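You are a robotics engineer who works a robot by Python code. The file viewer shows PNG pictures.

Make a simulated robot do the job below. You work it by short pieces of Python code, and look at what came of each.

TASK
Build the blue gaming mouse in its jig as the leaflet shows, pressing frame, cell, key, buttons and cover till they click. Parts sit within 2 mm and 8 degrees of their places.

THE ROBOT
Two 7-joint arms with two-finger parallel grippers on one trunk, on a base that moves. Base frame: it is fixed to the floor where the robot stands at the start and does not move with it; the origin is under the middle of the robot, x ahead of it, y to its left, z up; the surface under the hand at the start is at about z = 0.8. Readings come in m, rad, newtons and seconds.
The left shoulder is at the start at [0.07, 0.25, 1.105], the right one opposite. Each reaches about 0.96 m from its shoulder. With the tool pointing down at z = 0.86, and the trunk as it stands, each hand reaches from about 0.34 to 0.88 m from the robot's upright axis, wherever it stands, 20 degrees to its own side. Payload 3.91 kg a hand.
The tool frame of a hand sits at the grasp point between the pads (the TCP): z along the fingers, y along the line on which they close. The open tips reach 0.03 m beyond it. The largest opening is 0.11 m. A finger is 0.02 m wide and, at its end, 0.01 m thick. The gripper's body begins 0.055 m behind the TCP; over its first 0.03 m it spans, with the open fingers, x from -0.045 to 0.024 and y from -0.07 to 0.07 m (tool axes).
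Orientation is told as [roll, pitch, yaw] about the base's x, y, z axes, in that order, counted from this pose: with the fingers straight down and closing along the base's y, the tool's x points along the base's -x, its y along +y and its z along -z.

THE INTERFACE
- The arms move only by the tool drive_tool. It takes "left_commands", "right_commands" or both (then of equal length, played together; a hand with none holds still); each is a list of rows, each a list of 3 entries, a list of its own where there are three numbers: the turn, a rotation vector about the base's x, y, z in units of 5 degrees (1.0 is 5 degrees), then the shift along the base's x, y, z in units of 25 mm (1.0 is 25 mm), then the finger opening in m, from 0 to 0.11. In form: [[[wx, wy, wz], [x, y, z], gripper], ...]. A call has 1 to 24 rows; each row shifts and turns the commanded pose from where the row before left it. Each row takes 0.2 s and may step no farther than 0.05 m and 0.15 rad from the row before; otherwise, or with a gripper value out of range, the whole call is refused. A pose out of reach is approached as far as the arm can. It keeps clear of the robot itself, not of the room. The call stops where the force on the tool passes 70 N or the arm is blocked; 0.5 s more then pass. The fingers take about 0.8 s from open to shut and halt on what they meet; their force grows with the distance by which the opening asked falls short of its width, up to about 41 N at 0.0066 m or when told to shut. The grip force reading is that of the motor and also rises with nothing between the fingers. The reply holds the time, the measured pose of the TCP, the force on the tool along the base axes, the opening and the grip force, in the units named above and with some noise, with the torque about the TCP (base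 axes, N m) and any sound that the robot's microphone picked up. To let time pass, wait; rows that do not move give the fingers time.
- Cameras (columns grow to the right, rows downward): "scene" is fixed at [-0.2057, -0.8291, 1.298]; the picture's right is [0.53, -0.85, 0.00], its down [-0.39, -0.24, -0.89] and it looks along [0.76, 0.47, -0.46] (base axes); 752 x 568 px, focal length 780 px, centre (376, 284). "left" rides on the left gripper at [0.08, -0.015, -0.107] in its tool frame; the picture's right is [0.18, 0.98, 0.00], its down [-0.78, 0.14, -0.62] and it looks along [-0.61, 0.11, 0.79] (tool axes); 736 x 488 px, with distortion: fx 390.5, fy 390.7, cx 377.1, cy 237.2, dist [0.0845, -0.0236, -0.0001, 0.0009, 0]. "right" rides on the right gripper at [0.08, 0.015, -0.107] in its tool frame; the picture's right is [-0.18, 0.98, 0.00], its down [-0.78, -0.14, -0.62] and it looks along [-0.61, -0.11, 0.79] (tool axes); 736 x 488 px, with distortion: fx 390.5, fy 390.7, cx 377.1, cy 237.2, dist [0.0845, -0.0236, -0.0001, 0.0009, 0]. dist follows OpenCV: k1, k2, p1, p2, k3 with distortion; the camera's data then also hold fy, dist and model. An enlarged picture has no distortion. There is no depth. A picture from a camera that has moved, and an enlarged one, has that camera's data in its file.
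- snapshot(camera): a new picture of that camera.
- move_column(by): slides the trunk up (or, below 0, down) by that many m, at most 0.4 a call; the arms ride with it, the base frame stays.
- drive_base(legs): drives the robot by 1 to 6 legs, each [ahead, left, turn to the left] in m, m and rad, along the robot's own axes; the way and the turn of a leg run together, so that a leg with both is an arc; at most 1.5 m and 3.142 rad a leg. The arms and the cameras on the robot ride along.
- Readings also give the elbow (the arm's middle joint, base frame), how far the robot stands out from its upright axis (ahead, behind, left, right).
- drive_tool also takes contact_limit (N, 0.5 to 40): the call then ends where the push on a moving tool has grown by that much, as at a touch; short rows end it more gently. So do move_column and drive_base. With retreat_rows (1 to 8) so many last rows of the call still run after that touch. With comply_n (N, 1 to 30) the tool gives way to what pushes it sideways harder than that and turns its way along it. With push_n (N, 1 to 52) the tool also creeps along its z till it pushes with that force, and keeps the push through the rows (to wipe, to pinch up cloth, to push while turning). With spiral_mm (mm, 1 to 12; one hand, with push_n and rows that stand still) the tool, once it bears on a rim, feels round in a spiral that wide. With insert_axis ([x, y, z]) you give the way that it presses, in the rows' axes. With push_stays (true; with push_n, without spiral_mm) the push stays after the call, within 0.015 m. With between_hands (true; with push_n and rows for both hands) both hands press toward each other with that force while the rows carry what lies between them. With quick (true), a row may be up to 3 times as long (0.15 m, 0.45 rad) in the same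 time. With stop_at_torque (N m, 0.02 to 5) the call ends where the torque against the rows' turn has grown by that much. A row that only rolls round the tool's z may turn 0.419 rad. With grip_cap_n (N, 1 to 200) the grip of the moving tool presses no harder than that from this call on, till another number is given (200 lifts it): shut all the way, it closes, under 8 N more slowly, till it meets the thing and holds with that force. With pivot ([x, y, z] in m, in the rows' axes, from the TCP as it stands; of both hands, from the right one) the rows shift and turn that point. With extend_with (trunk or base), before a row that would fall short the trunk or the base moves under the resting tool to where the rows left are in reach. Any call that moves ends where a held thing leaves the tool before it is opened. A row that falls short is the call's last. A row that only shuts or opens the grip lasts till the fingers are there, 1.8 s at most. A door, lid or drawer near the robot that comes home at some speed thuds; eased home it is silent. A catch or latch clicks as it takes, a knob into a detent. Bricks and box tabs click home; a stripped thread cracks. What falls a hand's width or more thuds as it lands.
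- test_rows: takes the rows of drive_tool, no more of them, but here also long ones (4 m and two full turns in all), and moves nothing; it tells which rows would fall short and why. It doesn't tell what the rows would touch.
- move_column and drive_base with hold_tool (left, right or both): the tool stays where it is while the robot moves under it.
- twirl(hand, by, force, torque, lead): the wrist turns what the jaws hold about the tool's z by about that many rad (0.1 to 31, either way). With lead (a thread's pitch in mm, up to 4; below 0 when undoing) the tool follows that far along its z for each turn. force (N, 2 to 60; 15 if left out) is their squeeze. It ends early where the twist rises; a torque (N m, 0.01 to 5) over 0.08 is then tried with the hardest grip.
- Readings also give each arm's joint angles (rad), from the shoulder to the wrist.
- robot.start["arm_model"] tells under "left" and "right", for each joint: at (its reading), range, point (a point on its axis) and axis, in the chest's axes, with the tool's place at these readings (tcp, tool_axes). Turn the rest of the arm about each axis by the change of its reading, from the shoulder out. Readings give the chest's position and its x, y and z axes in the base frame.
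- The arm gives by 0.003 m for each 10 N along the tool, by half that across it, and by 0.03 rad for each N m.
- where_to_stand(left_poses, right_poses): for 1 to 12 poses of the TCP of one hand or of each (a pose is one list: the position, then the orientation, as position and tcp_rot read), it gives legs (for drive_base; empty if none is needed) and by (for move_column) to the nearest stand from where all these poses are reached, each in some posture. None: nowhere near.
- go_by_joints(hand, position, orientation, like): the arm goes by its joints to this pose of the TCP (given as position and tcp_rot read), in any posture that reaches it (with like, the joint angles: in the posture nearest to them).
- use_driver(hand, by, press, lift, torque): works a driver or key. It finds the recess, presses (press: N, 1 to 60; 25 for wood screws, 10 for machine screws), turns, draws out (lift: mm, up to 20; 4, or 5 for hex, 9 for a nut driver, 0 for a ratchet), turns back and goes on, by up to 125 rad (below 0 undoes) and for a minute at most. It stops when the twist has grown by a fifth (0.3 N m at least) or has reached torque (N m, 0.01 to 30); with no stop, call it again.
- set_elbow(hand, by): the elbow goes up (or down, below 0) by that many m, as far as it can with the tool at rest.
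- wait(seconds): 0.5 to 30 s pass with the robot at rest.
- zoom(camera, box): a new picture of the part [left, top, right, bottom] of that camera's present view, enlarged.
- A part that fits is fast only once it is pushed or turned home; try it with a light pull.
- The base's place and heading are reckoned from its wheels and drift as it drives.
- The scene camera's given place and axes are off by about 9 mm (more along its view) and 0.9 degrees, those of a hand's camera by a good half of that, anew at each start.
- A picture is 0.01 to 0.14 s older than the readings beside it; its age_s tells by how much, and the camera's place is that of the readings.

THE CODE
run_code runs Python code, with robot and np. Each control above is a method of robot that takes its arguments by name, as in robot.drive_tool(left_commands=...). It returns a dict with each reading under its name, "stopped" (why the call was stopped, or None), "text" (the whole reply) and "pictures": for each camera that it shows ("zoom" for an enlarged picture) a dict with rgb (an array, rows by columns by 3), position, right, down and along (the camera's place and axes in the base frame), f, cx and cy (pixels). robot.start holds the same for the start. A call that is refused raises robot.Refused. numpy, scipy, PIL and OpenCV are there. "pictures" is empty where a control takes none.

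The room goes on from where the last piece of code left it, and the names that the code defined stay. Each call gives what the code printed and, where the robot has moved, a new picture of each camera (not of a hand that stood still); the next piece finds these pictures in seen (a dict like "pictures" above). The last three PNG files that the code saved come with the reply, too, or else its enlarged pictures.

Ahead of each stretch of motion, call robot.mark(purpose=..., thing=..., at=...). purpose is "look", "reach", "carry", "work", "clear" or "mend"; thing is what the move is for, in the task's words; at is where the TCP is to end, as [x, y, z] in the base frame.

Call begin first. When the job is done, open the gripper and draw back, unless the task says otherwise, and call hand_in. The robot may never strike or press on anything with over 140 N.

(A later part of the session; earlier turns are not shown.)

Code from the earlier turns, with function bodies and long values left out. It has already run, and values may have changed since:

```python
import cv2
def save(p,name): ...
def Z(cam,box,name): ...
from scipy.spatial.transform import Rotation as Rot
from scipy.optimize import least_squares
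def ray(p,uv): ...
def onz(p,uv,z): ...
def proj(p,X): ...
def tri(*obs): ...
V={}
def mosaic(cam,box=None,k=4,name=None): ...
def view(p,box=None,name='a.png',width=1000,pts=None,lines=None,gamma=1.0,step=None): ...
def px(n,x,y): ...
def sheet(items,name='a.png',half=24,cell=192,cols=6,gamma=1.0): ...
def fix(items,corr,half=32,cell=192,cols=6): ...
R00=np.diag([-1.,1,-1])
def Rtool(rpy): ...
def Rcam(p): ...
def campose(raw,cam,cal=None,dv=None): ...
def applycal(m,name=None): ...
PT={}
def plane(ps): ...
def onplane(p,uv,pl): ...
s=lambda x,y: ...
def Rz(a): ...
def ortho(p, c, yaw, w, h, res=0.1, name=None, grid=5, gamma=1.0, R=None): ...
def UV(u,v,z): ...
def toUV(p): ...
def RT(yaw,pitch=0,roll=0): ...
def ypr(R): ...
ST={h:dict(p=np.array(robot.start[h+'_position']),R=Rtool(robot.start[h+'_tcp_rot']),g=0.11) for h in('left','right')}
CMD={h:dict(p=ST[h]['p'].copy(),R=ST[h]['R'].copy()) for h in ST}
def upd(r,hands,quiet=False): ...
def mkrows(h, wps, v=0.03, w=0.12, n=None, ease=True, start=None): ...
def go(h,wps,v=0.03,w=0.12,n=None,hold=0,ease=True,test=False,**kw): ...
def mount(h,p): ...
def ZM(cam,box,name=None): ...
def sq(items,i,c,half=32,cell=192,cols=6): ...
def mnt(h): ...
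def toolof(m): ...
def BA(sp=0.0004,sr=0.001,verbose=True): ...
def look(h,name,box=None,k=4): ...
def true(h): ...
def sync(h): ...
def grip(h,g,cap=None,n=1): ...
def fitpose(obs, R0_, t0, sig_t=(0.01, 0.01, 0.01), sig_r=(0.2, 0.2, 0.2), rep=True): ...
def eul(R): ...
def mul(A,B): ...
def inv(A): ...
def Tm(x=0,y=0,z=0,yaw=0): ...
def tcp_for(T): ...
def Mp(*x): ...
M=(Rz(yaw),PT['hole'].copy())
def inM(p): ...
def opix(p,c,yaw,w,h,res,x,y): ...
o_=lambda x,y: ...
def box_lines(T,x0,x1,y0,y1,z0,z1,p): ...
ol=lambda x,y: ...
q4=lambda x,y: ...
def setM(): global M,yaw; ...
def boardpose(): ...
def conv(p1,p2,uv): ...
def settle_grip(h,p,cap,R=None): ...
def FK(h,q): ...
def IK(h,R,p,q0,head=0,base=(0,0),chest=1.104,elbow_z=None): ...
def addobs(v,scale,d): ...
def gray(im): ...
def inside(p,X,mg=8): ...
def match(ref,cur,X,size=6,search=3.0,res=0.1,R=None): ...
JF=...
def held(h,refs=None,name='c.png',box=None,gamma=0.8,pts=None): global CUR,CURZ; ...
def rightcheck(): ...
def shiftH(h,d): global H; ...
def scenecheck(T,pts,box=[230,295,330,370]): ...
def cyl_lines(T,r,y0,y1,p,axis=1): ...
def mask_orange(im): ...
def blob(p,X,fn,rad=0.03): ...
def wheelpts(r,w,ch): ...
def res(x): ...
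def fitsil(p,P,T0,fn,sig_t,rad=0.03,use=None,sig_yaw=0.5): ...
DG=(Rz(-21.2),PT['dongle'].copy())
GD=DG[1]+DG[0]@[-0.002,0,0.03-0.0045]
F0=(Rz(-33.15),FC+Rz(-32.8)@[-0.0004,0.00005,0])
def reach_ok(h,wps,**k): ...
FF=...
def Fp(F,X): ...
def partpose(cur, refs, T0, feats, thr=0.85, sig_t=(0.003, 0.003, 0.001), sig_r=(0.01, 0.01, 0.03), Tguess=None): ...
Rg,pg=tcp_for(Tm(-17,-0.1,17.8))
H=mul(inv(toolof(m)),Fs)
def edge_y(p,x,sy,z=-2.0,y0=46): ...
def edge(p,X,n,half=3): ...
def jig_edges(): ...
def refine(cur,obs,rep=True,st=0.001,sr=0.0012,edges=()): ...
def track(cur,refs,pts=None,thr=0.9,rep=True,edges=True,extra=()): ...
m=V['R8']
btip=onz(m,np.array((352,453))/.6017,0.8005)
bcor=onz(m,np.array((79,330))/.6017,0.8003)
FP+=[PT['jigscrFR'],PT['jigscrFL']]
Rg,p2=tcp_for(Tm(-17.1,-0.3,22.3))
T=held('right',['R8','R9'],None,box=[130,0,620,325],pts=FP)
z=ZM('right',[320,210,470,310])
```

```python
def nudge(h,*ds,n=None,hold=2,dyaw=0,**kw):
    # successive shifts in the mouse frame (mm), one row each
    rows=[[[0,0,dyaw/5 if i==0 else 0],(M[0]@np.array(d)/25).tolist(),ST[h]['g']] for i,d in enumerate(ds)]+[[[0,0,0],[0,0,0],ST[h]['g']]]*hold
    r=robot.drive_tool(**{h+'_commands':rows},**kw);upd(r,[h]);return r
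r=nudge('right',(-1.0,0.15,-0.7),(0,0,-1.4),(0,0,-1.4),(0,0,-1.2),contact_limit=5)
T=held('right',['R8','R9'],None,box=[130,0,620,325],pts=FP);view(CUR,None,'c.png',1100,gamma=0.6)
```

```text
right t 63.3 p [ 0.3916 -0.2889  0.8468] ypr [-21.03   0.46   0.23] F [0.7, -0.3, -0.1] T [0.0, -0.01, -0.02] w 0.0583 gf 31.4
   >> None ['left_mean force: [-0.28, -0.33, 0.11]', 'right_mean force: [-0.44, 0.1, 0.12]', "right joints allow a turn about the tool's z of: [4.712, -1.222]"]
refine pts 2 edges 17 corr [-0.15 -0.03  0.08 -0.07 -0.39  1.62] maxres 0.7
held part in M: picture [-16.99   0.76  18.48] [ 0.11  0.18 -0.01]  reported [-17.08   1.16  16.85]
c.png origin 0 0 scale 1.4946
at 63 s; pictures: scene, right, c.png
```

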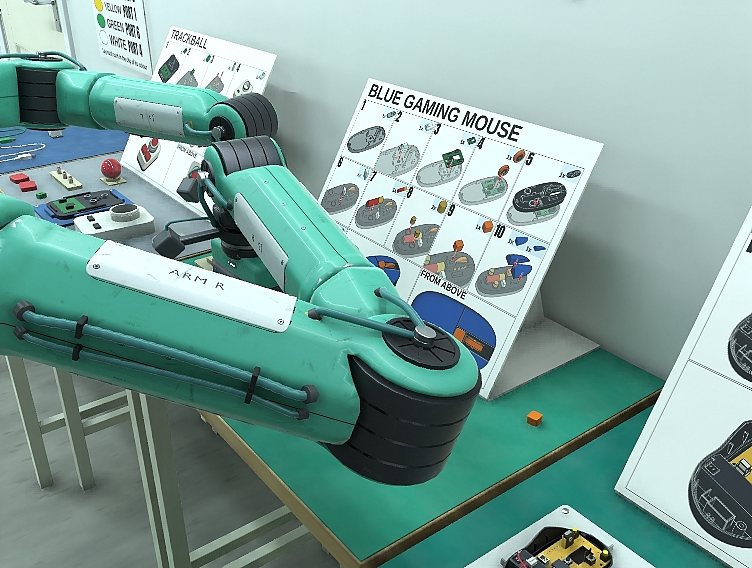

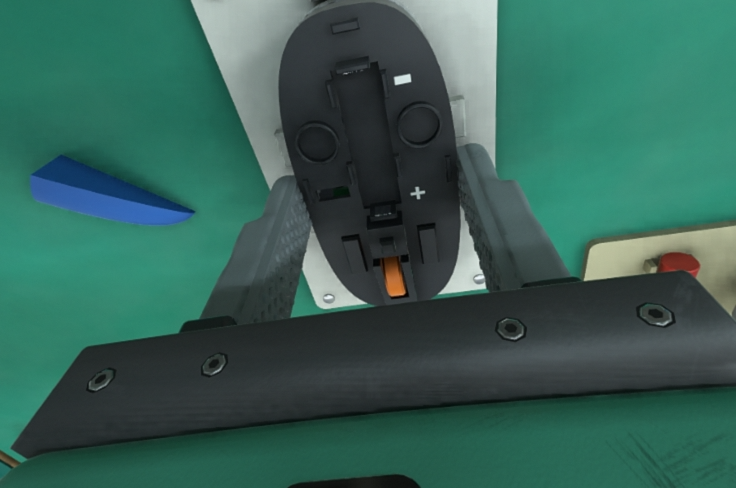

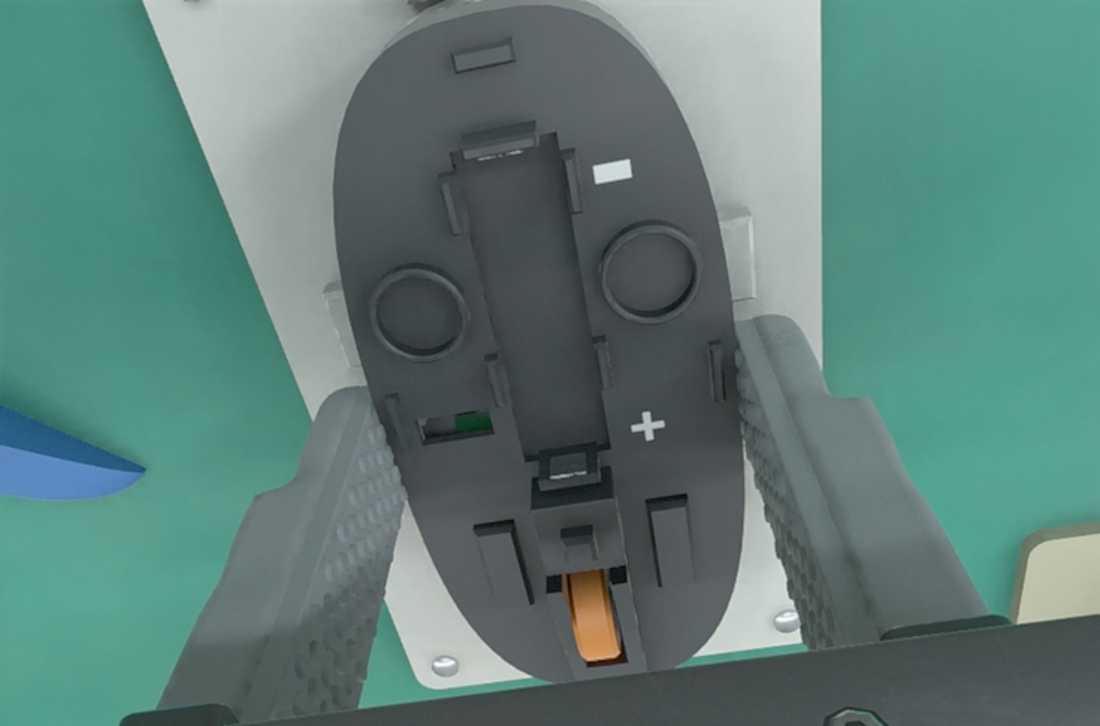

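```python
robot.mark(purpose='work',thing='frame',at=pg.tolist())
r=nudge('right',(0,-0.6,-1.2),*[(0,0,-1.5)]*5,contact_limit=22,hold=2);print(r['text'])
T=held('right',['R8','R9'],None,box=[130,0,620,325],pts=FP);view(CUR,None,'c.png',1100,gamma=0.6)
```

```text
right t 65.1 p [ 0.3899 -0.2893  0.8447] ypr [-20.97   0.29   0.11] F [-4.3, 1.6, 17.8] T [0.0, 0.03, -0.04] w 0.0583 gf 32.5
   >> None ['left_mean force: [0.03, -0.3, 0.19]', 'right_mean force: [-3.64, 1.8, 17.55]', "right joints allow a turn about the tool's z of: [4.712, -1.222]", 'heard: snap']
clock: 65.1
left_position: [0.5435, -0.1583, 0.8457]
left_tcp_rot: [0.004, -0.002, -0.373]
left_force: [0.2, 0.4, -1.1]
left_mean force: [0.03, -0.3, 0.19]
left_torque: [0.02, 0.0, -0.01]
left_gripper_width: 0.0255
left_grasp_force: 0.1
left_joint angles: [1.407, 0.237, -1.529, 1.581, -1.735, 1.576, -1.946]
left_elbow: [0.5228, 0.2121, 1.0405]
right_position: [0.3899, -0.2893, 0.8447]
right_tcp_rot: [0.002, 0.005, -0.366]
right_force: [-4.3, 1.6, 17.8]
right_mean force: [-3.64, 1.8, 17.55]
right_torque: [0.0, 0.03, -0.04]
right_gripper_width: 0.0583
right_grasp_force: 32.5
right_joint angles: [1.073, 0.846, -1.197, 2.203, -1.838, 1.745, -1.733]
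right_elbow: [0.191, -0.5949, 0.9732]
right joints allow a turn about the tool's z of: [4.712, -1.222]
trunk travel left (down, up): [-0.539, 0.401]
robot x, y, heading: [-0.0021, -0.002, -0.23]
stands out: [0.612, 0.29, 0.388, 0.616]
chest position: [0.0023, -0.0014, 1.1028]
chest axes: [[0.974, -0.2265, -0.0023], [0.2265, 0.974, 0.0004], [0.0022, -0.0009, 1.0]]
heard: snap
refine pts 3 edges 17 corr [-0.3   0.07  0.3  -0.49 -0.38 -0.11] maxres 0.5
held part in M: picture [-17.04   0.21  16.75] [0.19 0.08 0.12]  reported [-16.73   0.75  16.86]
c.png origin 0 0 scale 1.4946
at 65 s; pictures: scene, c.png
```

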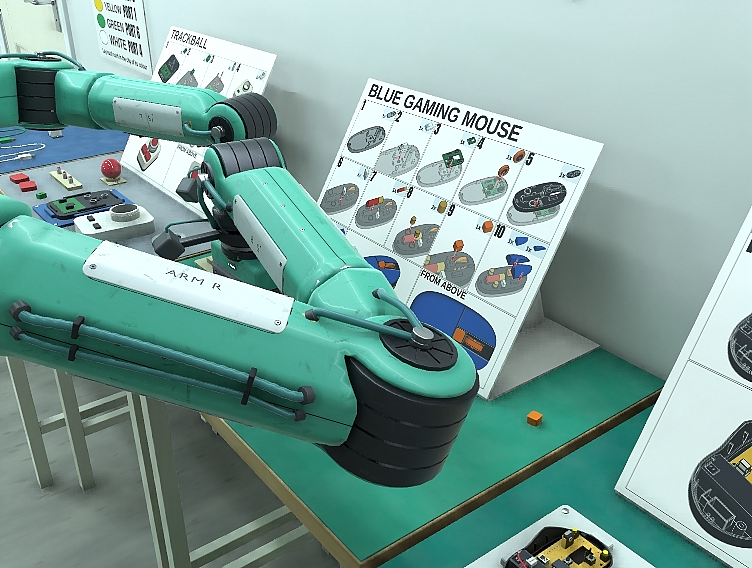

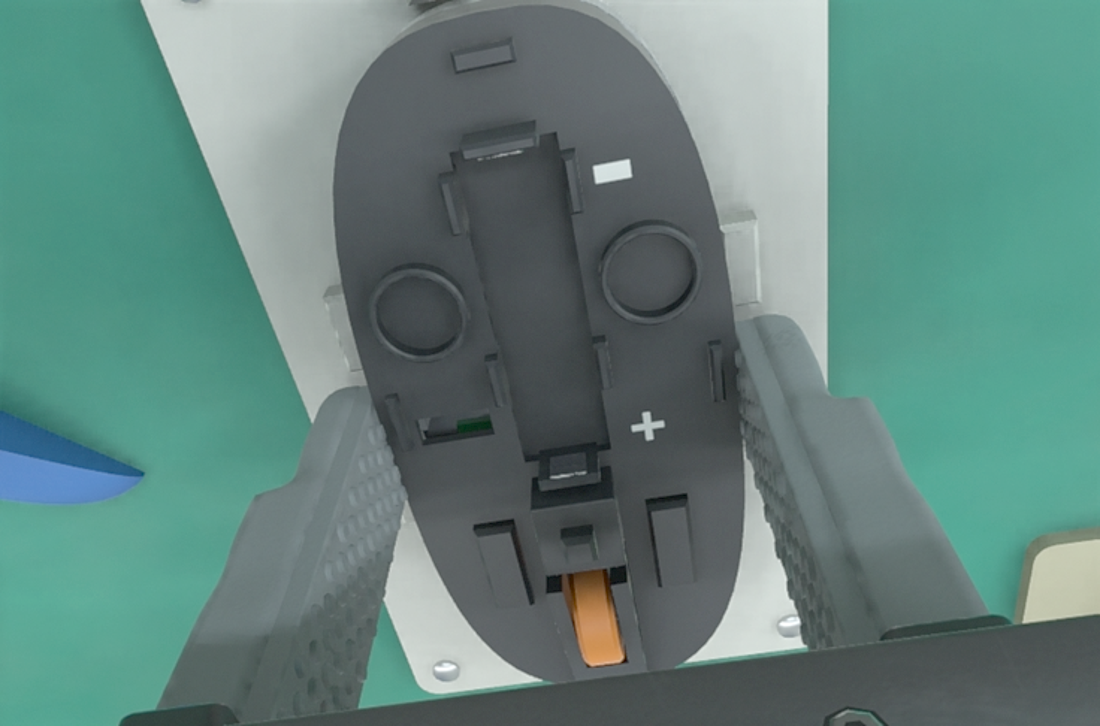

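```python
W=np.array([0.345,-0.515,0.865])
robot.mark(purpose='clear',thing='frame',at=W.tolist())
r=robot.drive_tool(right_commands=[[[0,0,0],[0,0,6/25],0.0],[[0,0,0],[0,0,0],0.072]]);ST['right']['g']=0.072;upd(r,['right'])
m=look('right','R10',[0,0,620,325]);track(m,['R8','R9'],FP)
FM=partpose(m,['R6'],F0,FF,Tguess=mul(M,Tm(-17,0,16.8)));print(inM(FM[1]),eul(M[0].T@FM[0]))
R,t=toolof(m);CMD['right']=dict(p=t,R=R)
wps=[(t+[0,0,0.022],None,None,0.014),(t+UV(0,-0.025,0.04),None,0.068,0.025),(W,RT(-40),0.024)]
reach_ok('right',wps)
r=go('right',wps,v=0.04)
b=ZM('scene',[195,305,325,400]);view(b,None,'b.png',1300,gamma=0.6)
m=look('left','L7',[0,20,720,290]);view(m,None,'a.png',1500)
```

```text
right t 66.1 p [ 0.3896 -0.2923  0.8438] ypr [-20.91   0.4    0.29] F [0.1, -0.6, 0.6] T [0.0, -0.02, 0.02] w 0.0725 gf 0.0
   >> None ["right joints allow a turn about the tool's z of: [4.712, -1.222]"]
R10 true [ 0.3903 -0.2935  0.8452] [-20.98   0.41   0.29] true-reading [ 0.7 -1.2  1.4] true-cmd [-0.4 -3.  -0.6]
refine pts 3 edges 20 corr [ 0.34  0.05  0.9   0.08  0.83 -0.29] maxres 0.7
fit t [ 0.3909 -0.2904  0.824 ] ypr [-20.92  -0.     0.05] res [ 0.1  0.1  0.1 -0.1 -0.1 -0.   0.2 -0.1  0.1 -0.1 -0.4  0.1 -0.   0.  -0.2 -0.4  0.2  0.5]
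[-17.2502   0.1276  17.0874] [ 0.29 -0.    0.05]
right t 68.6 p [ 0.3452 -0.5137  0.8635] ypr [-40.11  -0.17   0.17] F [0.5, 0.8, -0.5] T [0.03, -0.01, 0.03] w 0.0231 gf 0.0
   >> None ["right joints allow a turn about the tool's z of: [4.887, -0.873]"]
b.png origin 0 0 scale 1.7287
L7 true [ 0.543  -0.1586  0.8476] [-21.25   0.01   0.24] true-reading [0.3 0.9 1.4] true-cmd [-2.1 -0.4  0.3]
a.png origin 0 0 scale 0.5382
at 69 s; pictures: scene, right, b.png, a.png
```

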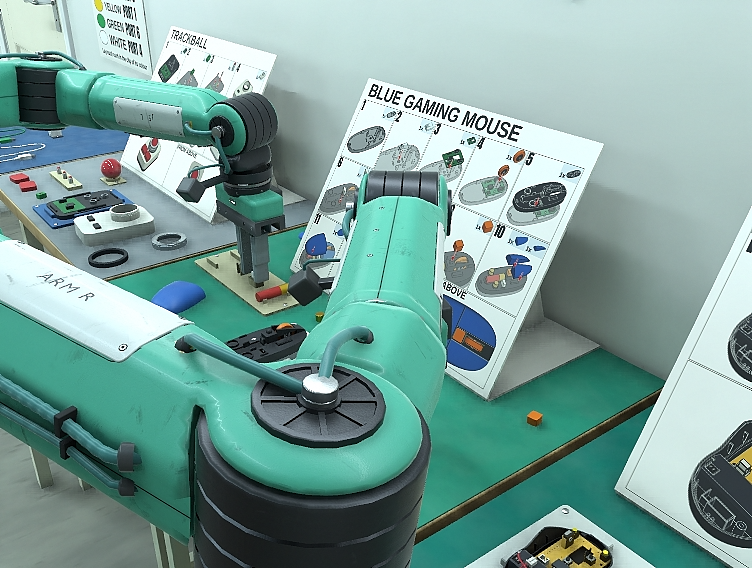

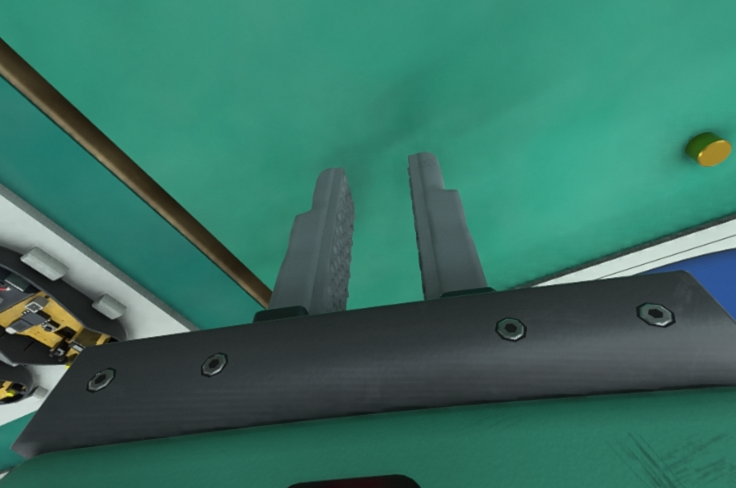

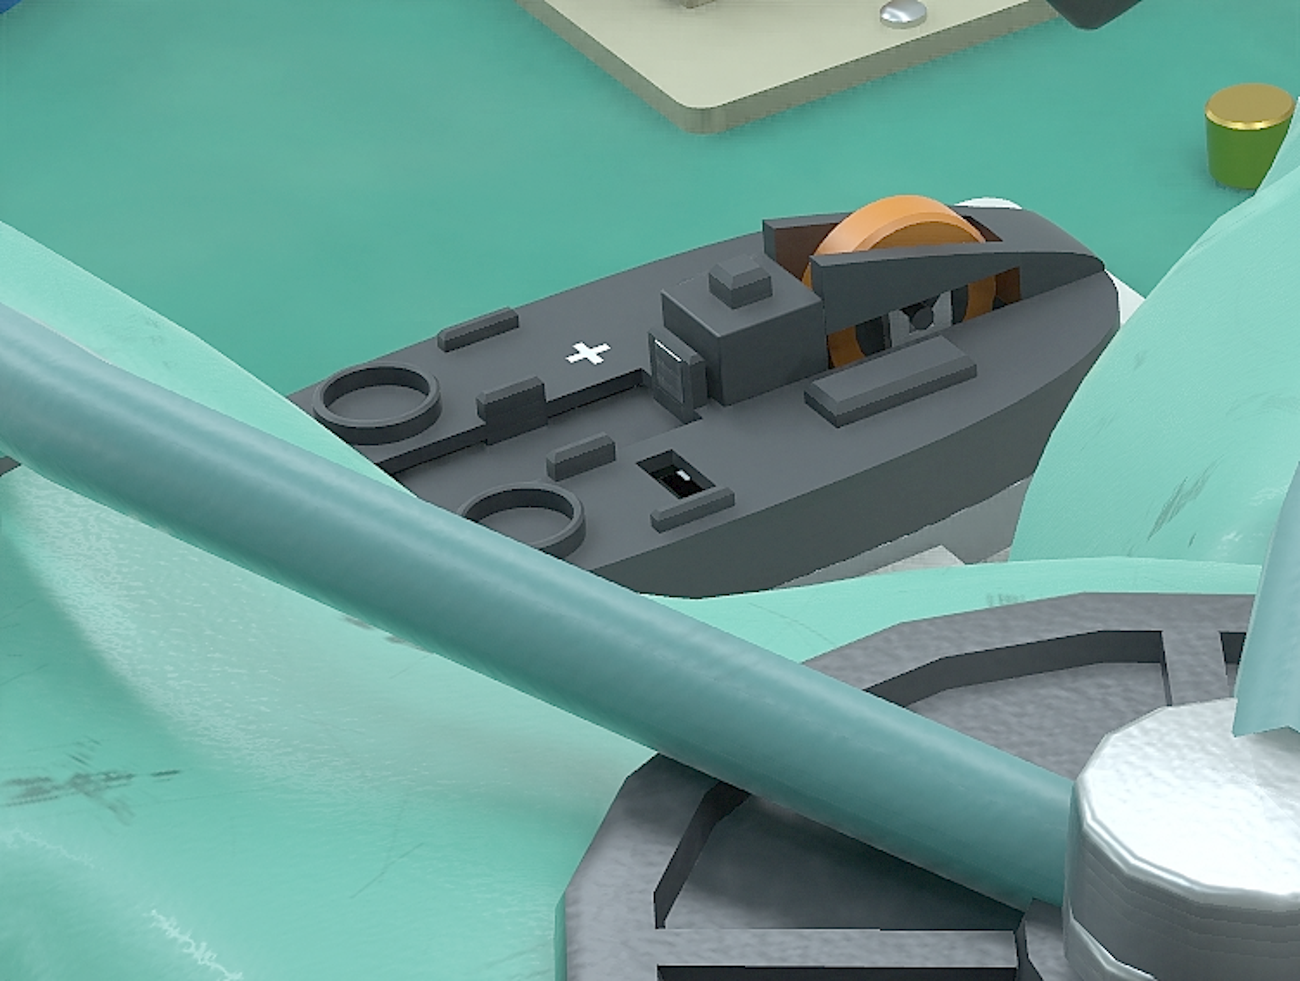

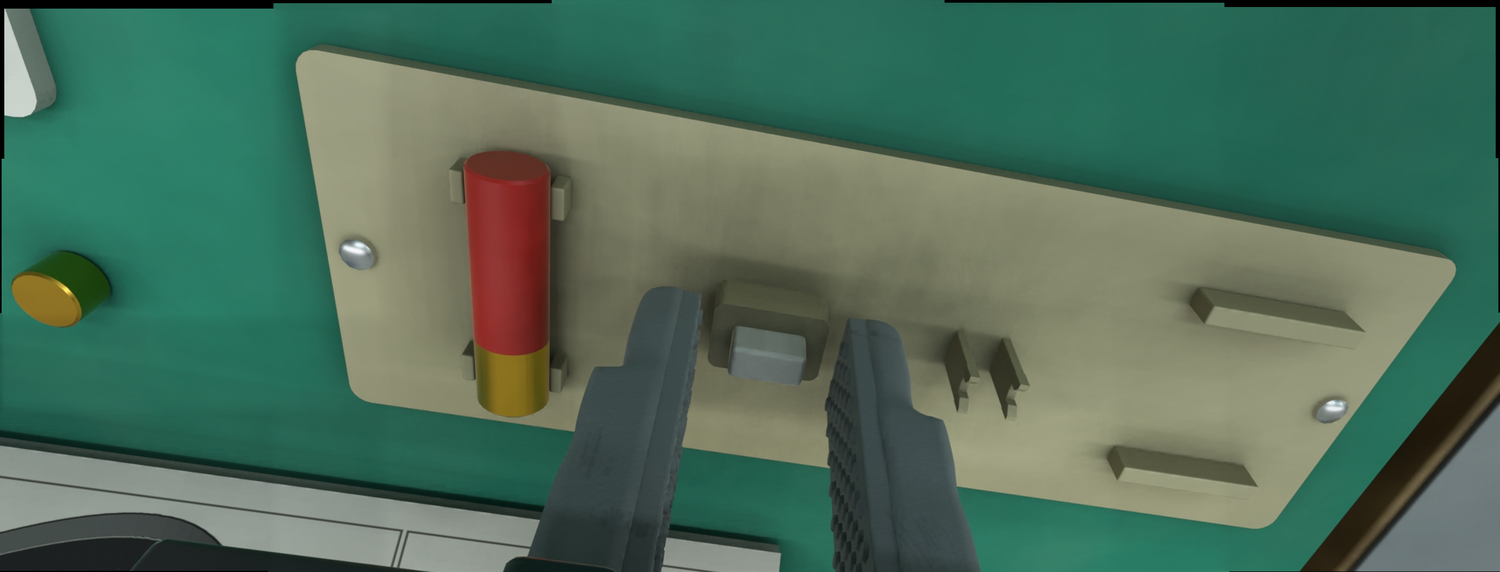

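```python
V['S6']=b
print('plus in scene',proj(b,Fp(FM,(1.9,14,0)))*1.7287)
TP=[PT['trayscrR'],PT['trayscrL']]+[onz(V['L5'],np.array(qq)/.6219,z_) for qq,z_ in(((1428,215),0.803),((1262,535),0.803),((178,378),0.803),((365,160),0.808),((400,368),0.808),((1138,283),0.810),((1320,296),0.810))]
print(track(m,['L5'],TP,thr=0.85,edges=False));R,t=toolof(m);CMD['left']=dict(p=t,R=R);print(Rz(-21.2).T@(t-GD)*1000)
robot.mark(purpose='reach',thing='receiver',at=GD.tolist())
settle_grip('left',GD,14)
m=look('left','L8',[130,20,720,290]);print(track(m,['L7'],TP,thr=0.85,edges=False));R,t=toolof(m);CMD['left']=dict(p=t,R=R);print(Rz(-21.2).T@(t-GD)*1000)
ortho(m,PT['dongle'],-21.2,36,30,0.04,'a.png',grid=2,gamma=0.9)
b=ZM('scene',[220,245,300,305]);view(b,[200,150,500,420],'b.png',1000,lines=box_lines(DG,-3.3,3.3,-7,7,-8,0,b),pts=proj(b,[t+R@[0.0096,sy*0.0074,0.03] for sy in(1,-1)]))
```

```text
plus in scene [[585.8726 354.2787]]
refine pts 8 edges 0 corr [ 0.71 -0.14  0.8   0.41 -0.3  -0.41] maxres 6.6
[(-0.33, -0.52), (-0.14, -0.03), (-0.29, 0.37), (-0.08, 0.35), (-0.07, -0.31), (-0.32, 0.16), (-1.08, 0.19), (-0.19, 0.5), (-0.19, -0.63)]
[ 1.3597 -0.5108 -0.3541]
left t 70.1 p [ 0.5421 -0.1573  0.8478] ypr [-21.37  -0.11   0.11] F [-0.2, -1.3, 0.3] T [-0.07, -0.02, 0.01] w 0.0131 gf 11.9
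   >> None ["left joints allow a turn about the tool's z of: [1.047, -5.061]"]
err (tool-ish axes) [-0.0339  1.299   0.4513] [-21.256   -0.0655   0.1785]
L8 true [ 0.5428 -0.1566  0.848 ] [-21.26  -0.07   0.18] true-reading [0.7 0.7 0.2] true-cmd [0. 0. 0.]
refine pts 9 edges 0 corr [-0.36  0.07  0.55  0.01 -1.18 -0.34] maxres 0.3
[(-0.34, 0.97), (-0.18, 1.43), (-0.21, 1.49), (-0.08, 1.42), (-0.27, 0.9), (-0.32, 1.06), (-0.21, 1.02), (-0.27, 1.33), (-0.19, 1.48)]
[0.4078 0.2105 0.1167]
b.png origin 200 150 scale 2.963
at 70 s; pictures: scene, left, a.png, b.png
```

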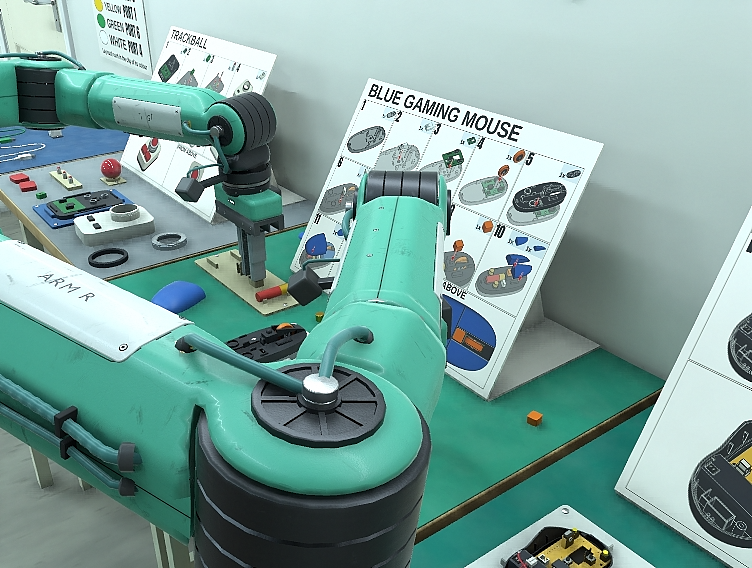

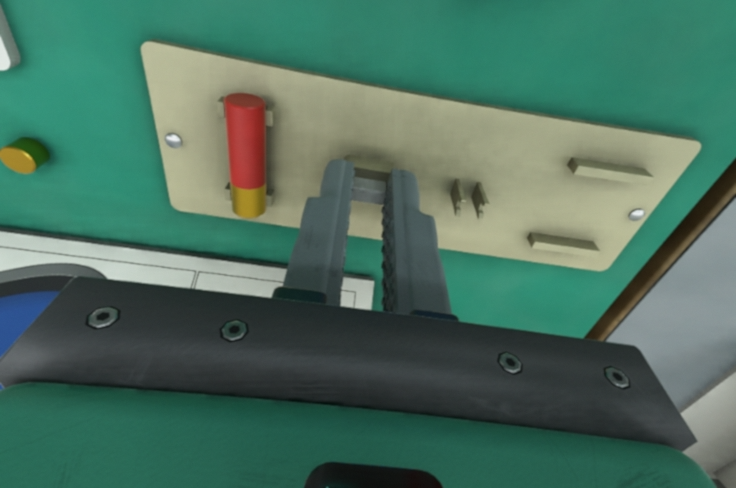

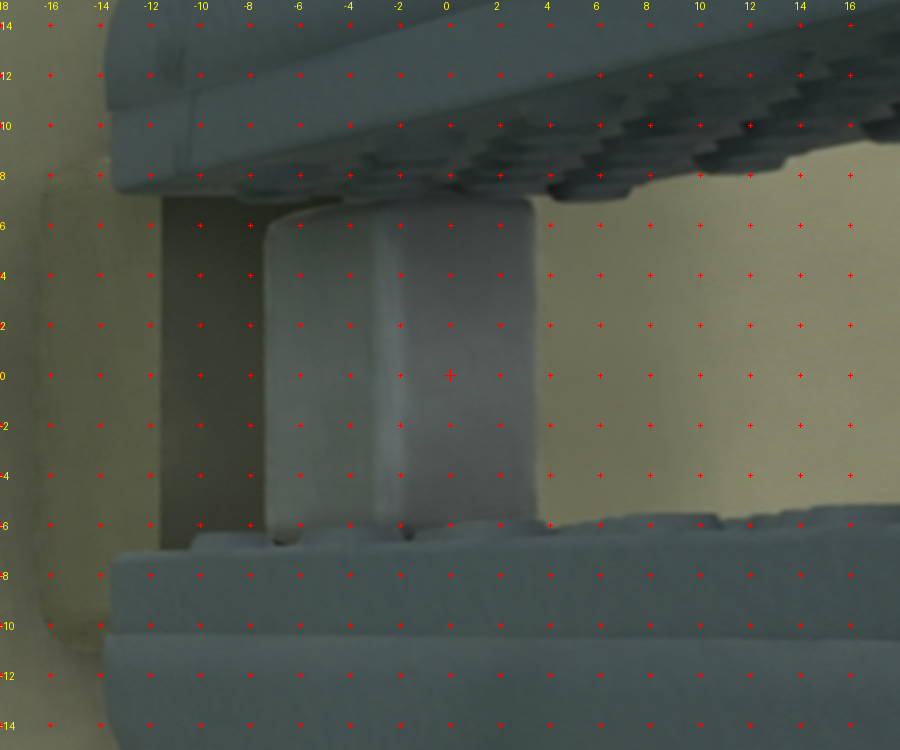

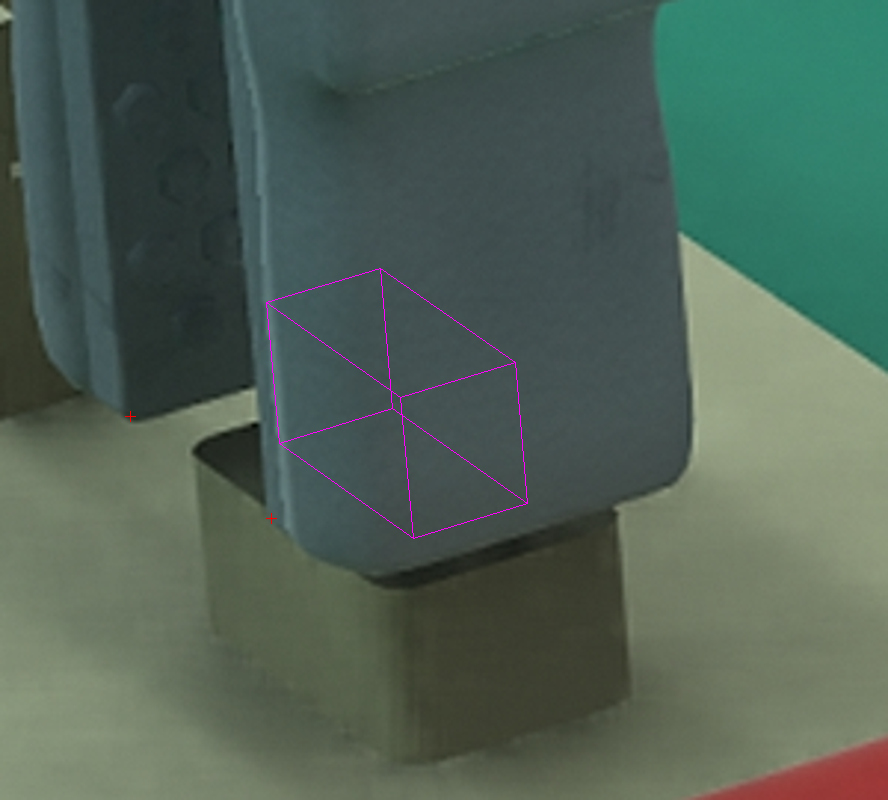

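```python
H=mul(inv((R,t)),mul(DG,Tm(0.15,0.2,-8)));print(H[1]*1000,eul(R00@H[0]))
FM=(Rz(eul(FM[0])[0]),FM[1])
def tcpF(T): return mul(mul(FM,T),inv(H))
def inF(p): return FM[0].T@(p-FM[1])*1000
def heldF(h,refs,feats=None,name='c.png',box=None,gamma=0.6,zbox=None,keep=None,thr=0.85):
    global CUR,CURZ
    a=ZM(h,box or [170,0,590,280]);T0=mul(inv(FM),mul(toolof(a),H))
    track(a,refs,[Fp(FM,X) for X in (feats or FF)],thr=thr,edges=False)
    R,t=toolof(a);CMD[h]=dict(p=t,R=R);T=mul(inv(FM),mul((R,t),H));print('held part in F: picture',(T[1]*1000).round(2),eul(T[0]),' reported',(T0[1]*1000).round(2))
    CUR=a
    if keep: V[keep]=a
    if name:
        z=ZM(h,zbox or [285,95,465,215]);z.update({k:a[k] for k in('position','right','down','along')});CURZ=z;view(z,None,name,1100,gamma=gamma)
    return T
Rg,pg=tcpF(Tm(-3.85,-17.4,0));print(pg,ypr(Rg))
wps=[(t+[0,0,0.014],None,None,0.007),(t+UV(-0.005,-0.015,0.04),None,None,0.02),(pg+UV(0.008,0.03,0.036),Rg,None),(pg+[0,0,0.024],None,None,0.018),(pg+[0,0,0.0145],None,None,0.007)]
reach_ok('left',wps+[(pg,None,None)])
robot.mark(purpose='carry',thing='receiver',at=pg.tolist())
r=go('left',wps,v=0.035,hold=2)
T=heldF('left',['R10'],keep='L9')
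def sceneview(T,boxes=(),box=[235,320,305,373],lines=None,gamma=0.7):
    b=ZM('scene',box);T0=mul(FM,T);view(b,None,'b.png',1100,gamma=gamma,lines=[l for bx in boxes for l in box_lines(T0,*bx,b)]+(lines(T0,b) if lines else []));return b
b=sceneview(T,[(-2.25,2.25,-6,6,-10,0)])
```

```text
[-1.7017 -0.1023 33.6187] [ 0.02  0.07 -0.16]
[ 0.3794 -0.3047  0.8576] [-20.9446  -0.0691   0.1576]
left t 73.1 p [ 0.377  -0.3032  0.8741] ypr [-20.8   -0.06  -0.23] F [-0.2, -0.1, 0.7] T [0.01, -0.04, 0.03] w 0.0131 gf 10.9
   >> None ['left_mean force: [0.44, -0.16, 0.16]', 'right_mean force: [0.34, -0.21, 0.39]', "left joints allow a turn about the tool's z of: [1.396, -4.712]"]
refine pts 8 edges 0 corr [ 0.15  0.05  0.75 -0.85 -0.41 -0.32] maxres 3.0
held part in F: picture [ -5.83 -17.85  16.11] [ 0.23 -0.17 -0.44]  reported [ -5.15 -17.24  16.45]
c.png origin 0 0 scale 1.4946
b.png origin 0 0 scale 1.4628
at 73 s; pictures: scene, left, c.png, b.png
```

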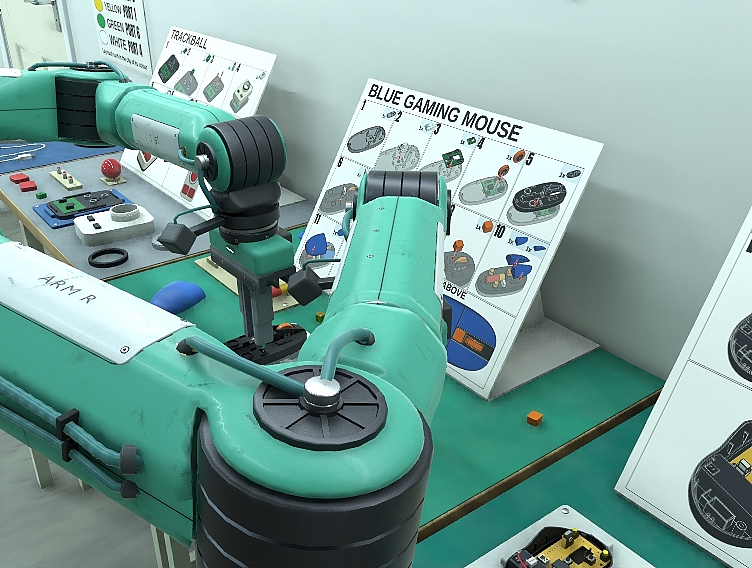

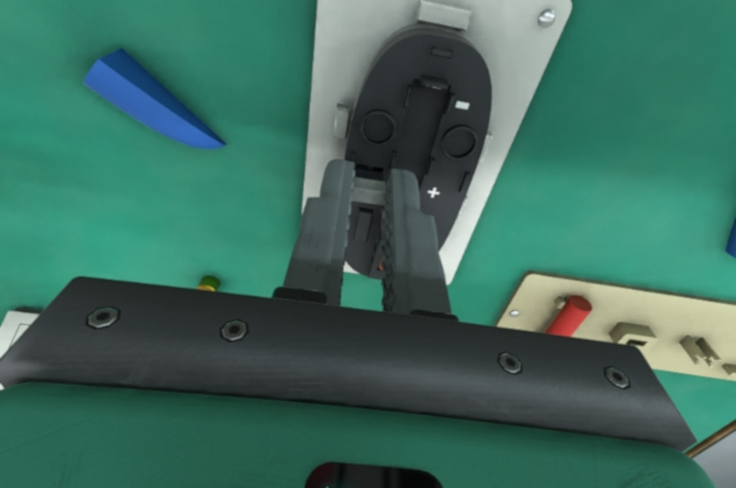

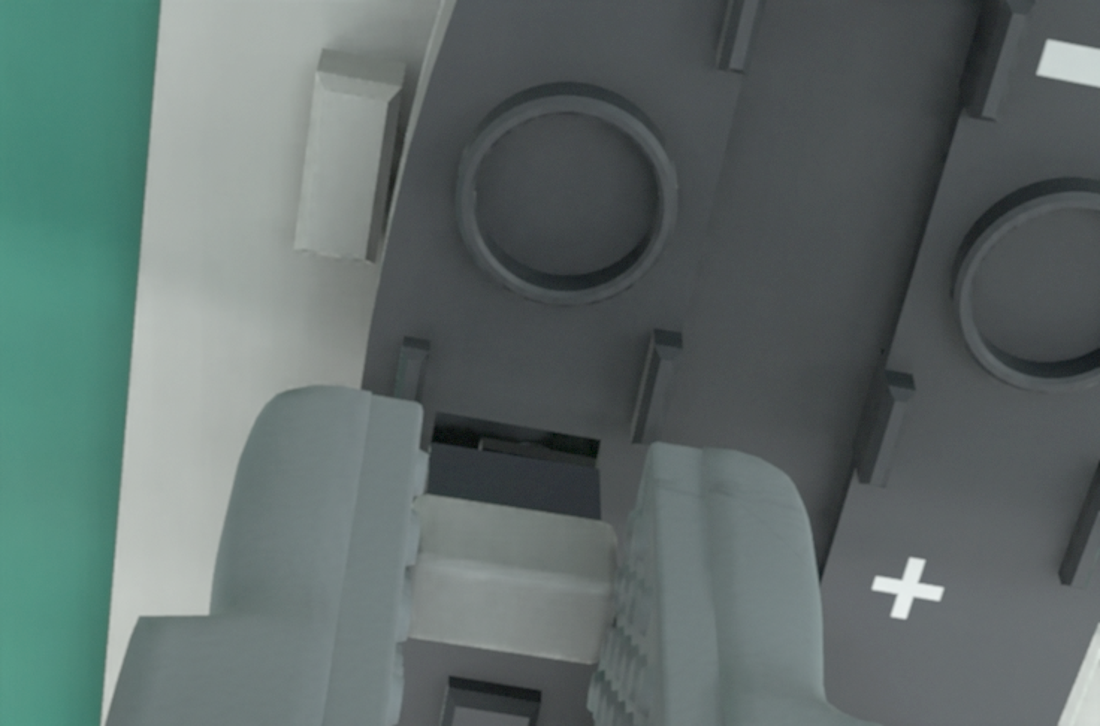

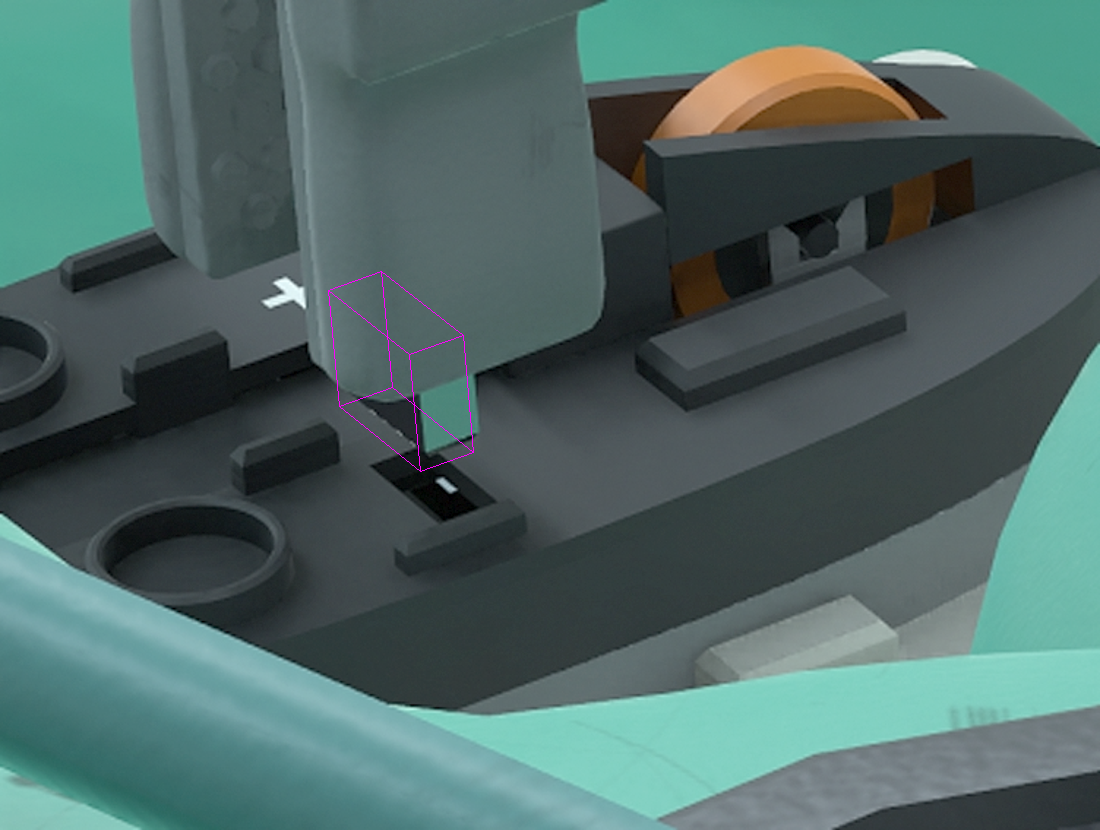

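```python
p1,e=tri((CURZ,px('c',432,445)),(b,px('b',426,452)));print('plug RR',inF(p1),e)
p2,e=tri((CURZ,px('c',600,439)),(b,px('b',371,466)));print('slot RL',inF(p2),e)
print('slot RR',inF(onz(CURZ,px('c',435,412),p2[2])),'FR',inF(onz(b,px('b',497,502),p2[2])),'plug RL',inF(onz(CURZ,px('c',598,470),p1[2])),'plug FR',inF(onz(b,px('b',478,434),p1[2])))
shiftH('left',inF(p1)-(T[1]*1000+T[0]@[-2.25,-6,-8.2]))
T=heldF('left',['L9'],name=None)
d=np.array([-3.85,-17.4,10.0])-T[1]*1000;print(d)
r=nudge('left',(d[0]*0.8,d[1]*0.8,d[2]*0.6),(0,0,d[2]*0.4),contact_limit=4)
T=heldF('left',['L9']);b=sceneview(T,[(-2.25,2.25,-6,6,-8.2,0)])
```

```text
plug RR [ -7.5462 -23.8786   7.573 ] [0.12, 0.12]
slot RL [ -5.9919 -11.6298  -0.1599] [0.21, 0.21]
slot RR [ -6.1376 -23.8787  -0.1599] FR [ -0.8808 -21.8314  -0.1599] plug RL [ -7.9287 -12.0439   7.573 ] plug FR [ -3.078  -23.9456   7.573 ]
refine pts 14 edges 0 corr [-0.12  0.15  0.31 -0.83 -0.33 -0.33] maxres 0.2
held part in F: picture [ -5.35 -17.8   15.73] [ 0.21 -0.17 -0.45]  reported [ -4.67 -17.21  16.06]
[ 1.4955  0.404  -5.7272]
left t 74.1 p [ 0.3789 -0.3038  0.8656] ypr [-20.8   -0.06  -0.23] F [-0.2, -0.7, -0.3] T [-0.02, 0.01, 0.01] w 0.0131 gf 10.8
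   >> None ['left_mean force: [0.47, 0.29, 0.26]', 'right_mean force: [0.11, 0.23, 0.11]', "left joints allow a turn about the tool's z of: [1.396, -4.712]"]
refine pts 10 edges 0 corr [-0.21 -0.23  0.34  0.79 -1.26 -0.6 ] maxres 2.9
held part in F: picture [ -3.93 -17.8    9.  ] [ 0.23  0.01 -0.44]  reported [ -5.16 -16.92   9.57]
c.png origin 0 0 scale 1.4946
b.png origin 0 0 scale 1.4628
at 74 s; pictures: scene, left, c.png, b.png
```

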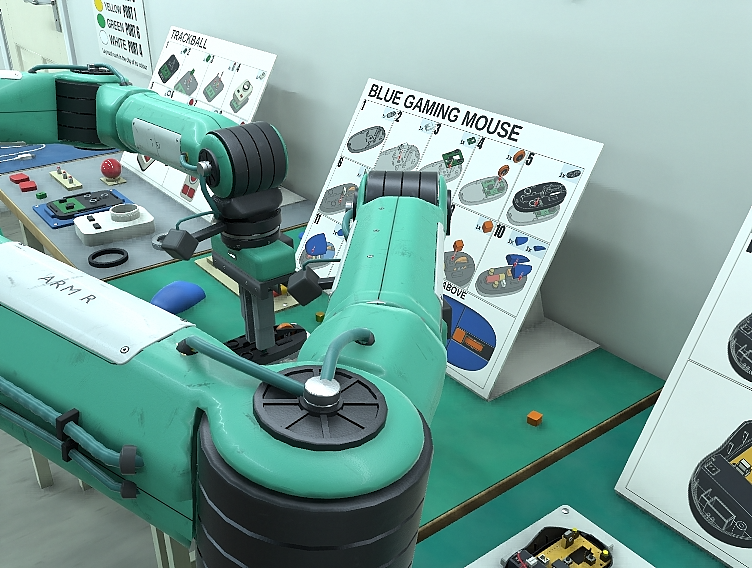

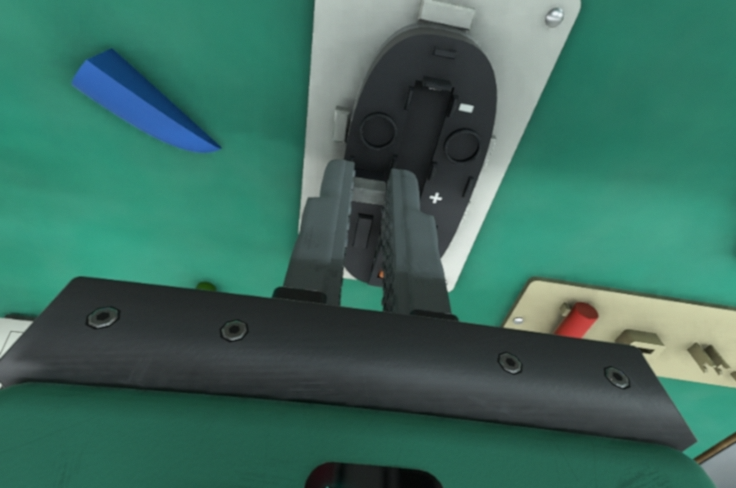

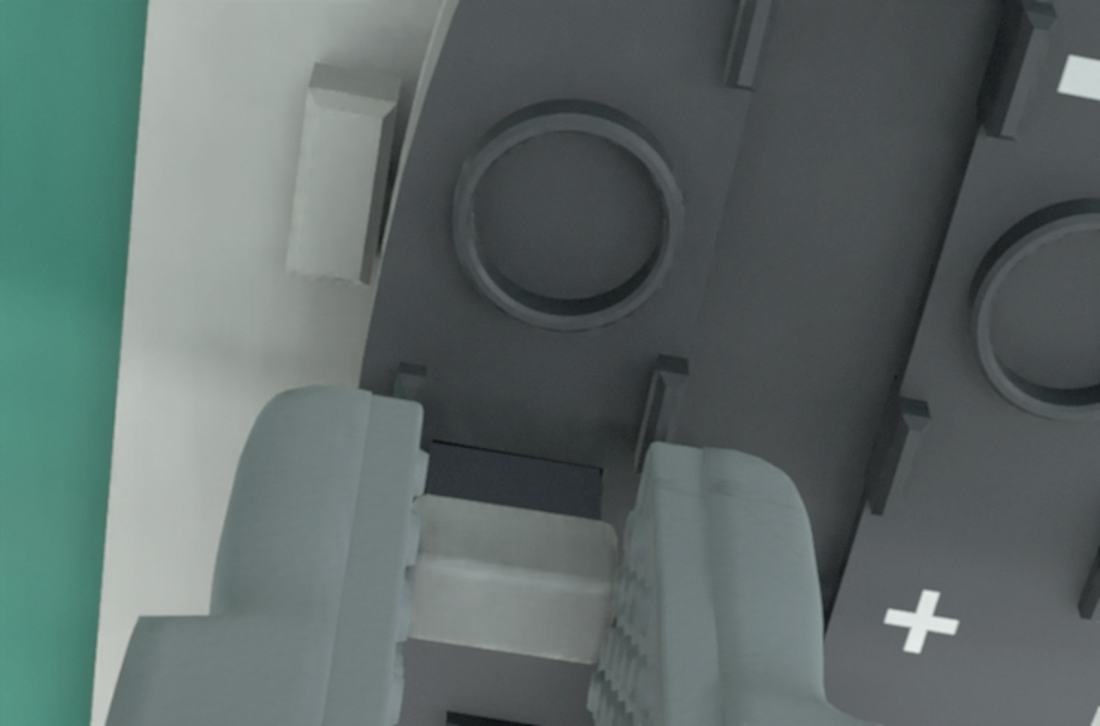

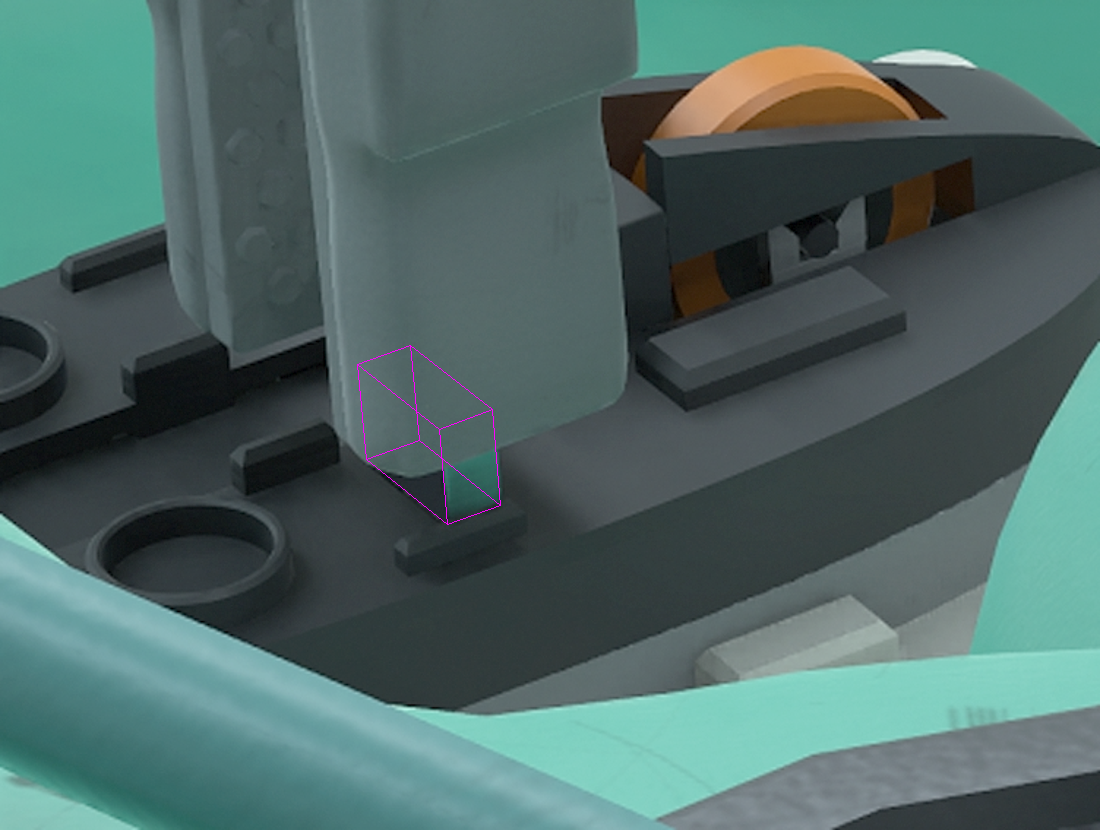

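```python
r=nudge('left',(0.25,0,-1.2),(0,0,-1.5),(0,0,-2.3),(0,0,-2.3),(0,0,-2.0),contact_limit=5)
T=heldF('left',['L9']);b=sceneview(T,[(-2.25,2.25,-6,6,-8.2,0)])
```

```text
left t 75.7 p [ 0.3795 -0.3036  0.8575] ypr [-20.8   -0.06  -0.23] F [-0.3, 0.3, 1.1] T [-0.03, 0.02, 0.02] w 0.0131 gf 11.7
   >> None ['left_mean force: [-0.07, -0.5, 0.63]', 'right_mean force: [-0.16, 0.24, -0.01]', "left joints allow a turn about the tool's z of: [1.396, -4.712]"]
refine pts 8 edges 0 corr [-0.05  0.45 -5.24 -0.84 -0.12 -1.54] maxres 1.2
held part in F: picture [ -3.4  -17.25   0.01] [-0.1  -0.09 -0.42]  reported [ -2.64 -16.36   1.59]
c.png origin 0 0 scale 1.4946
b.png origin 0 0 scale 1.4628
at 76 s; pictures: scene, left, c.png, b.png
```

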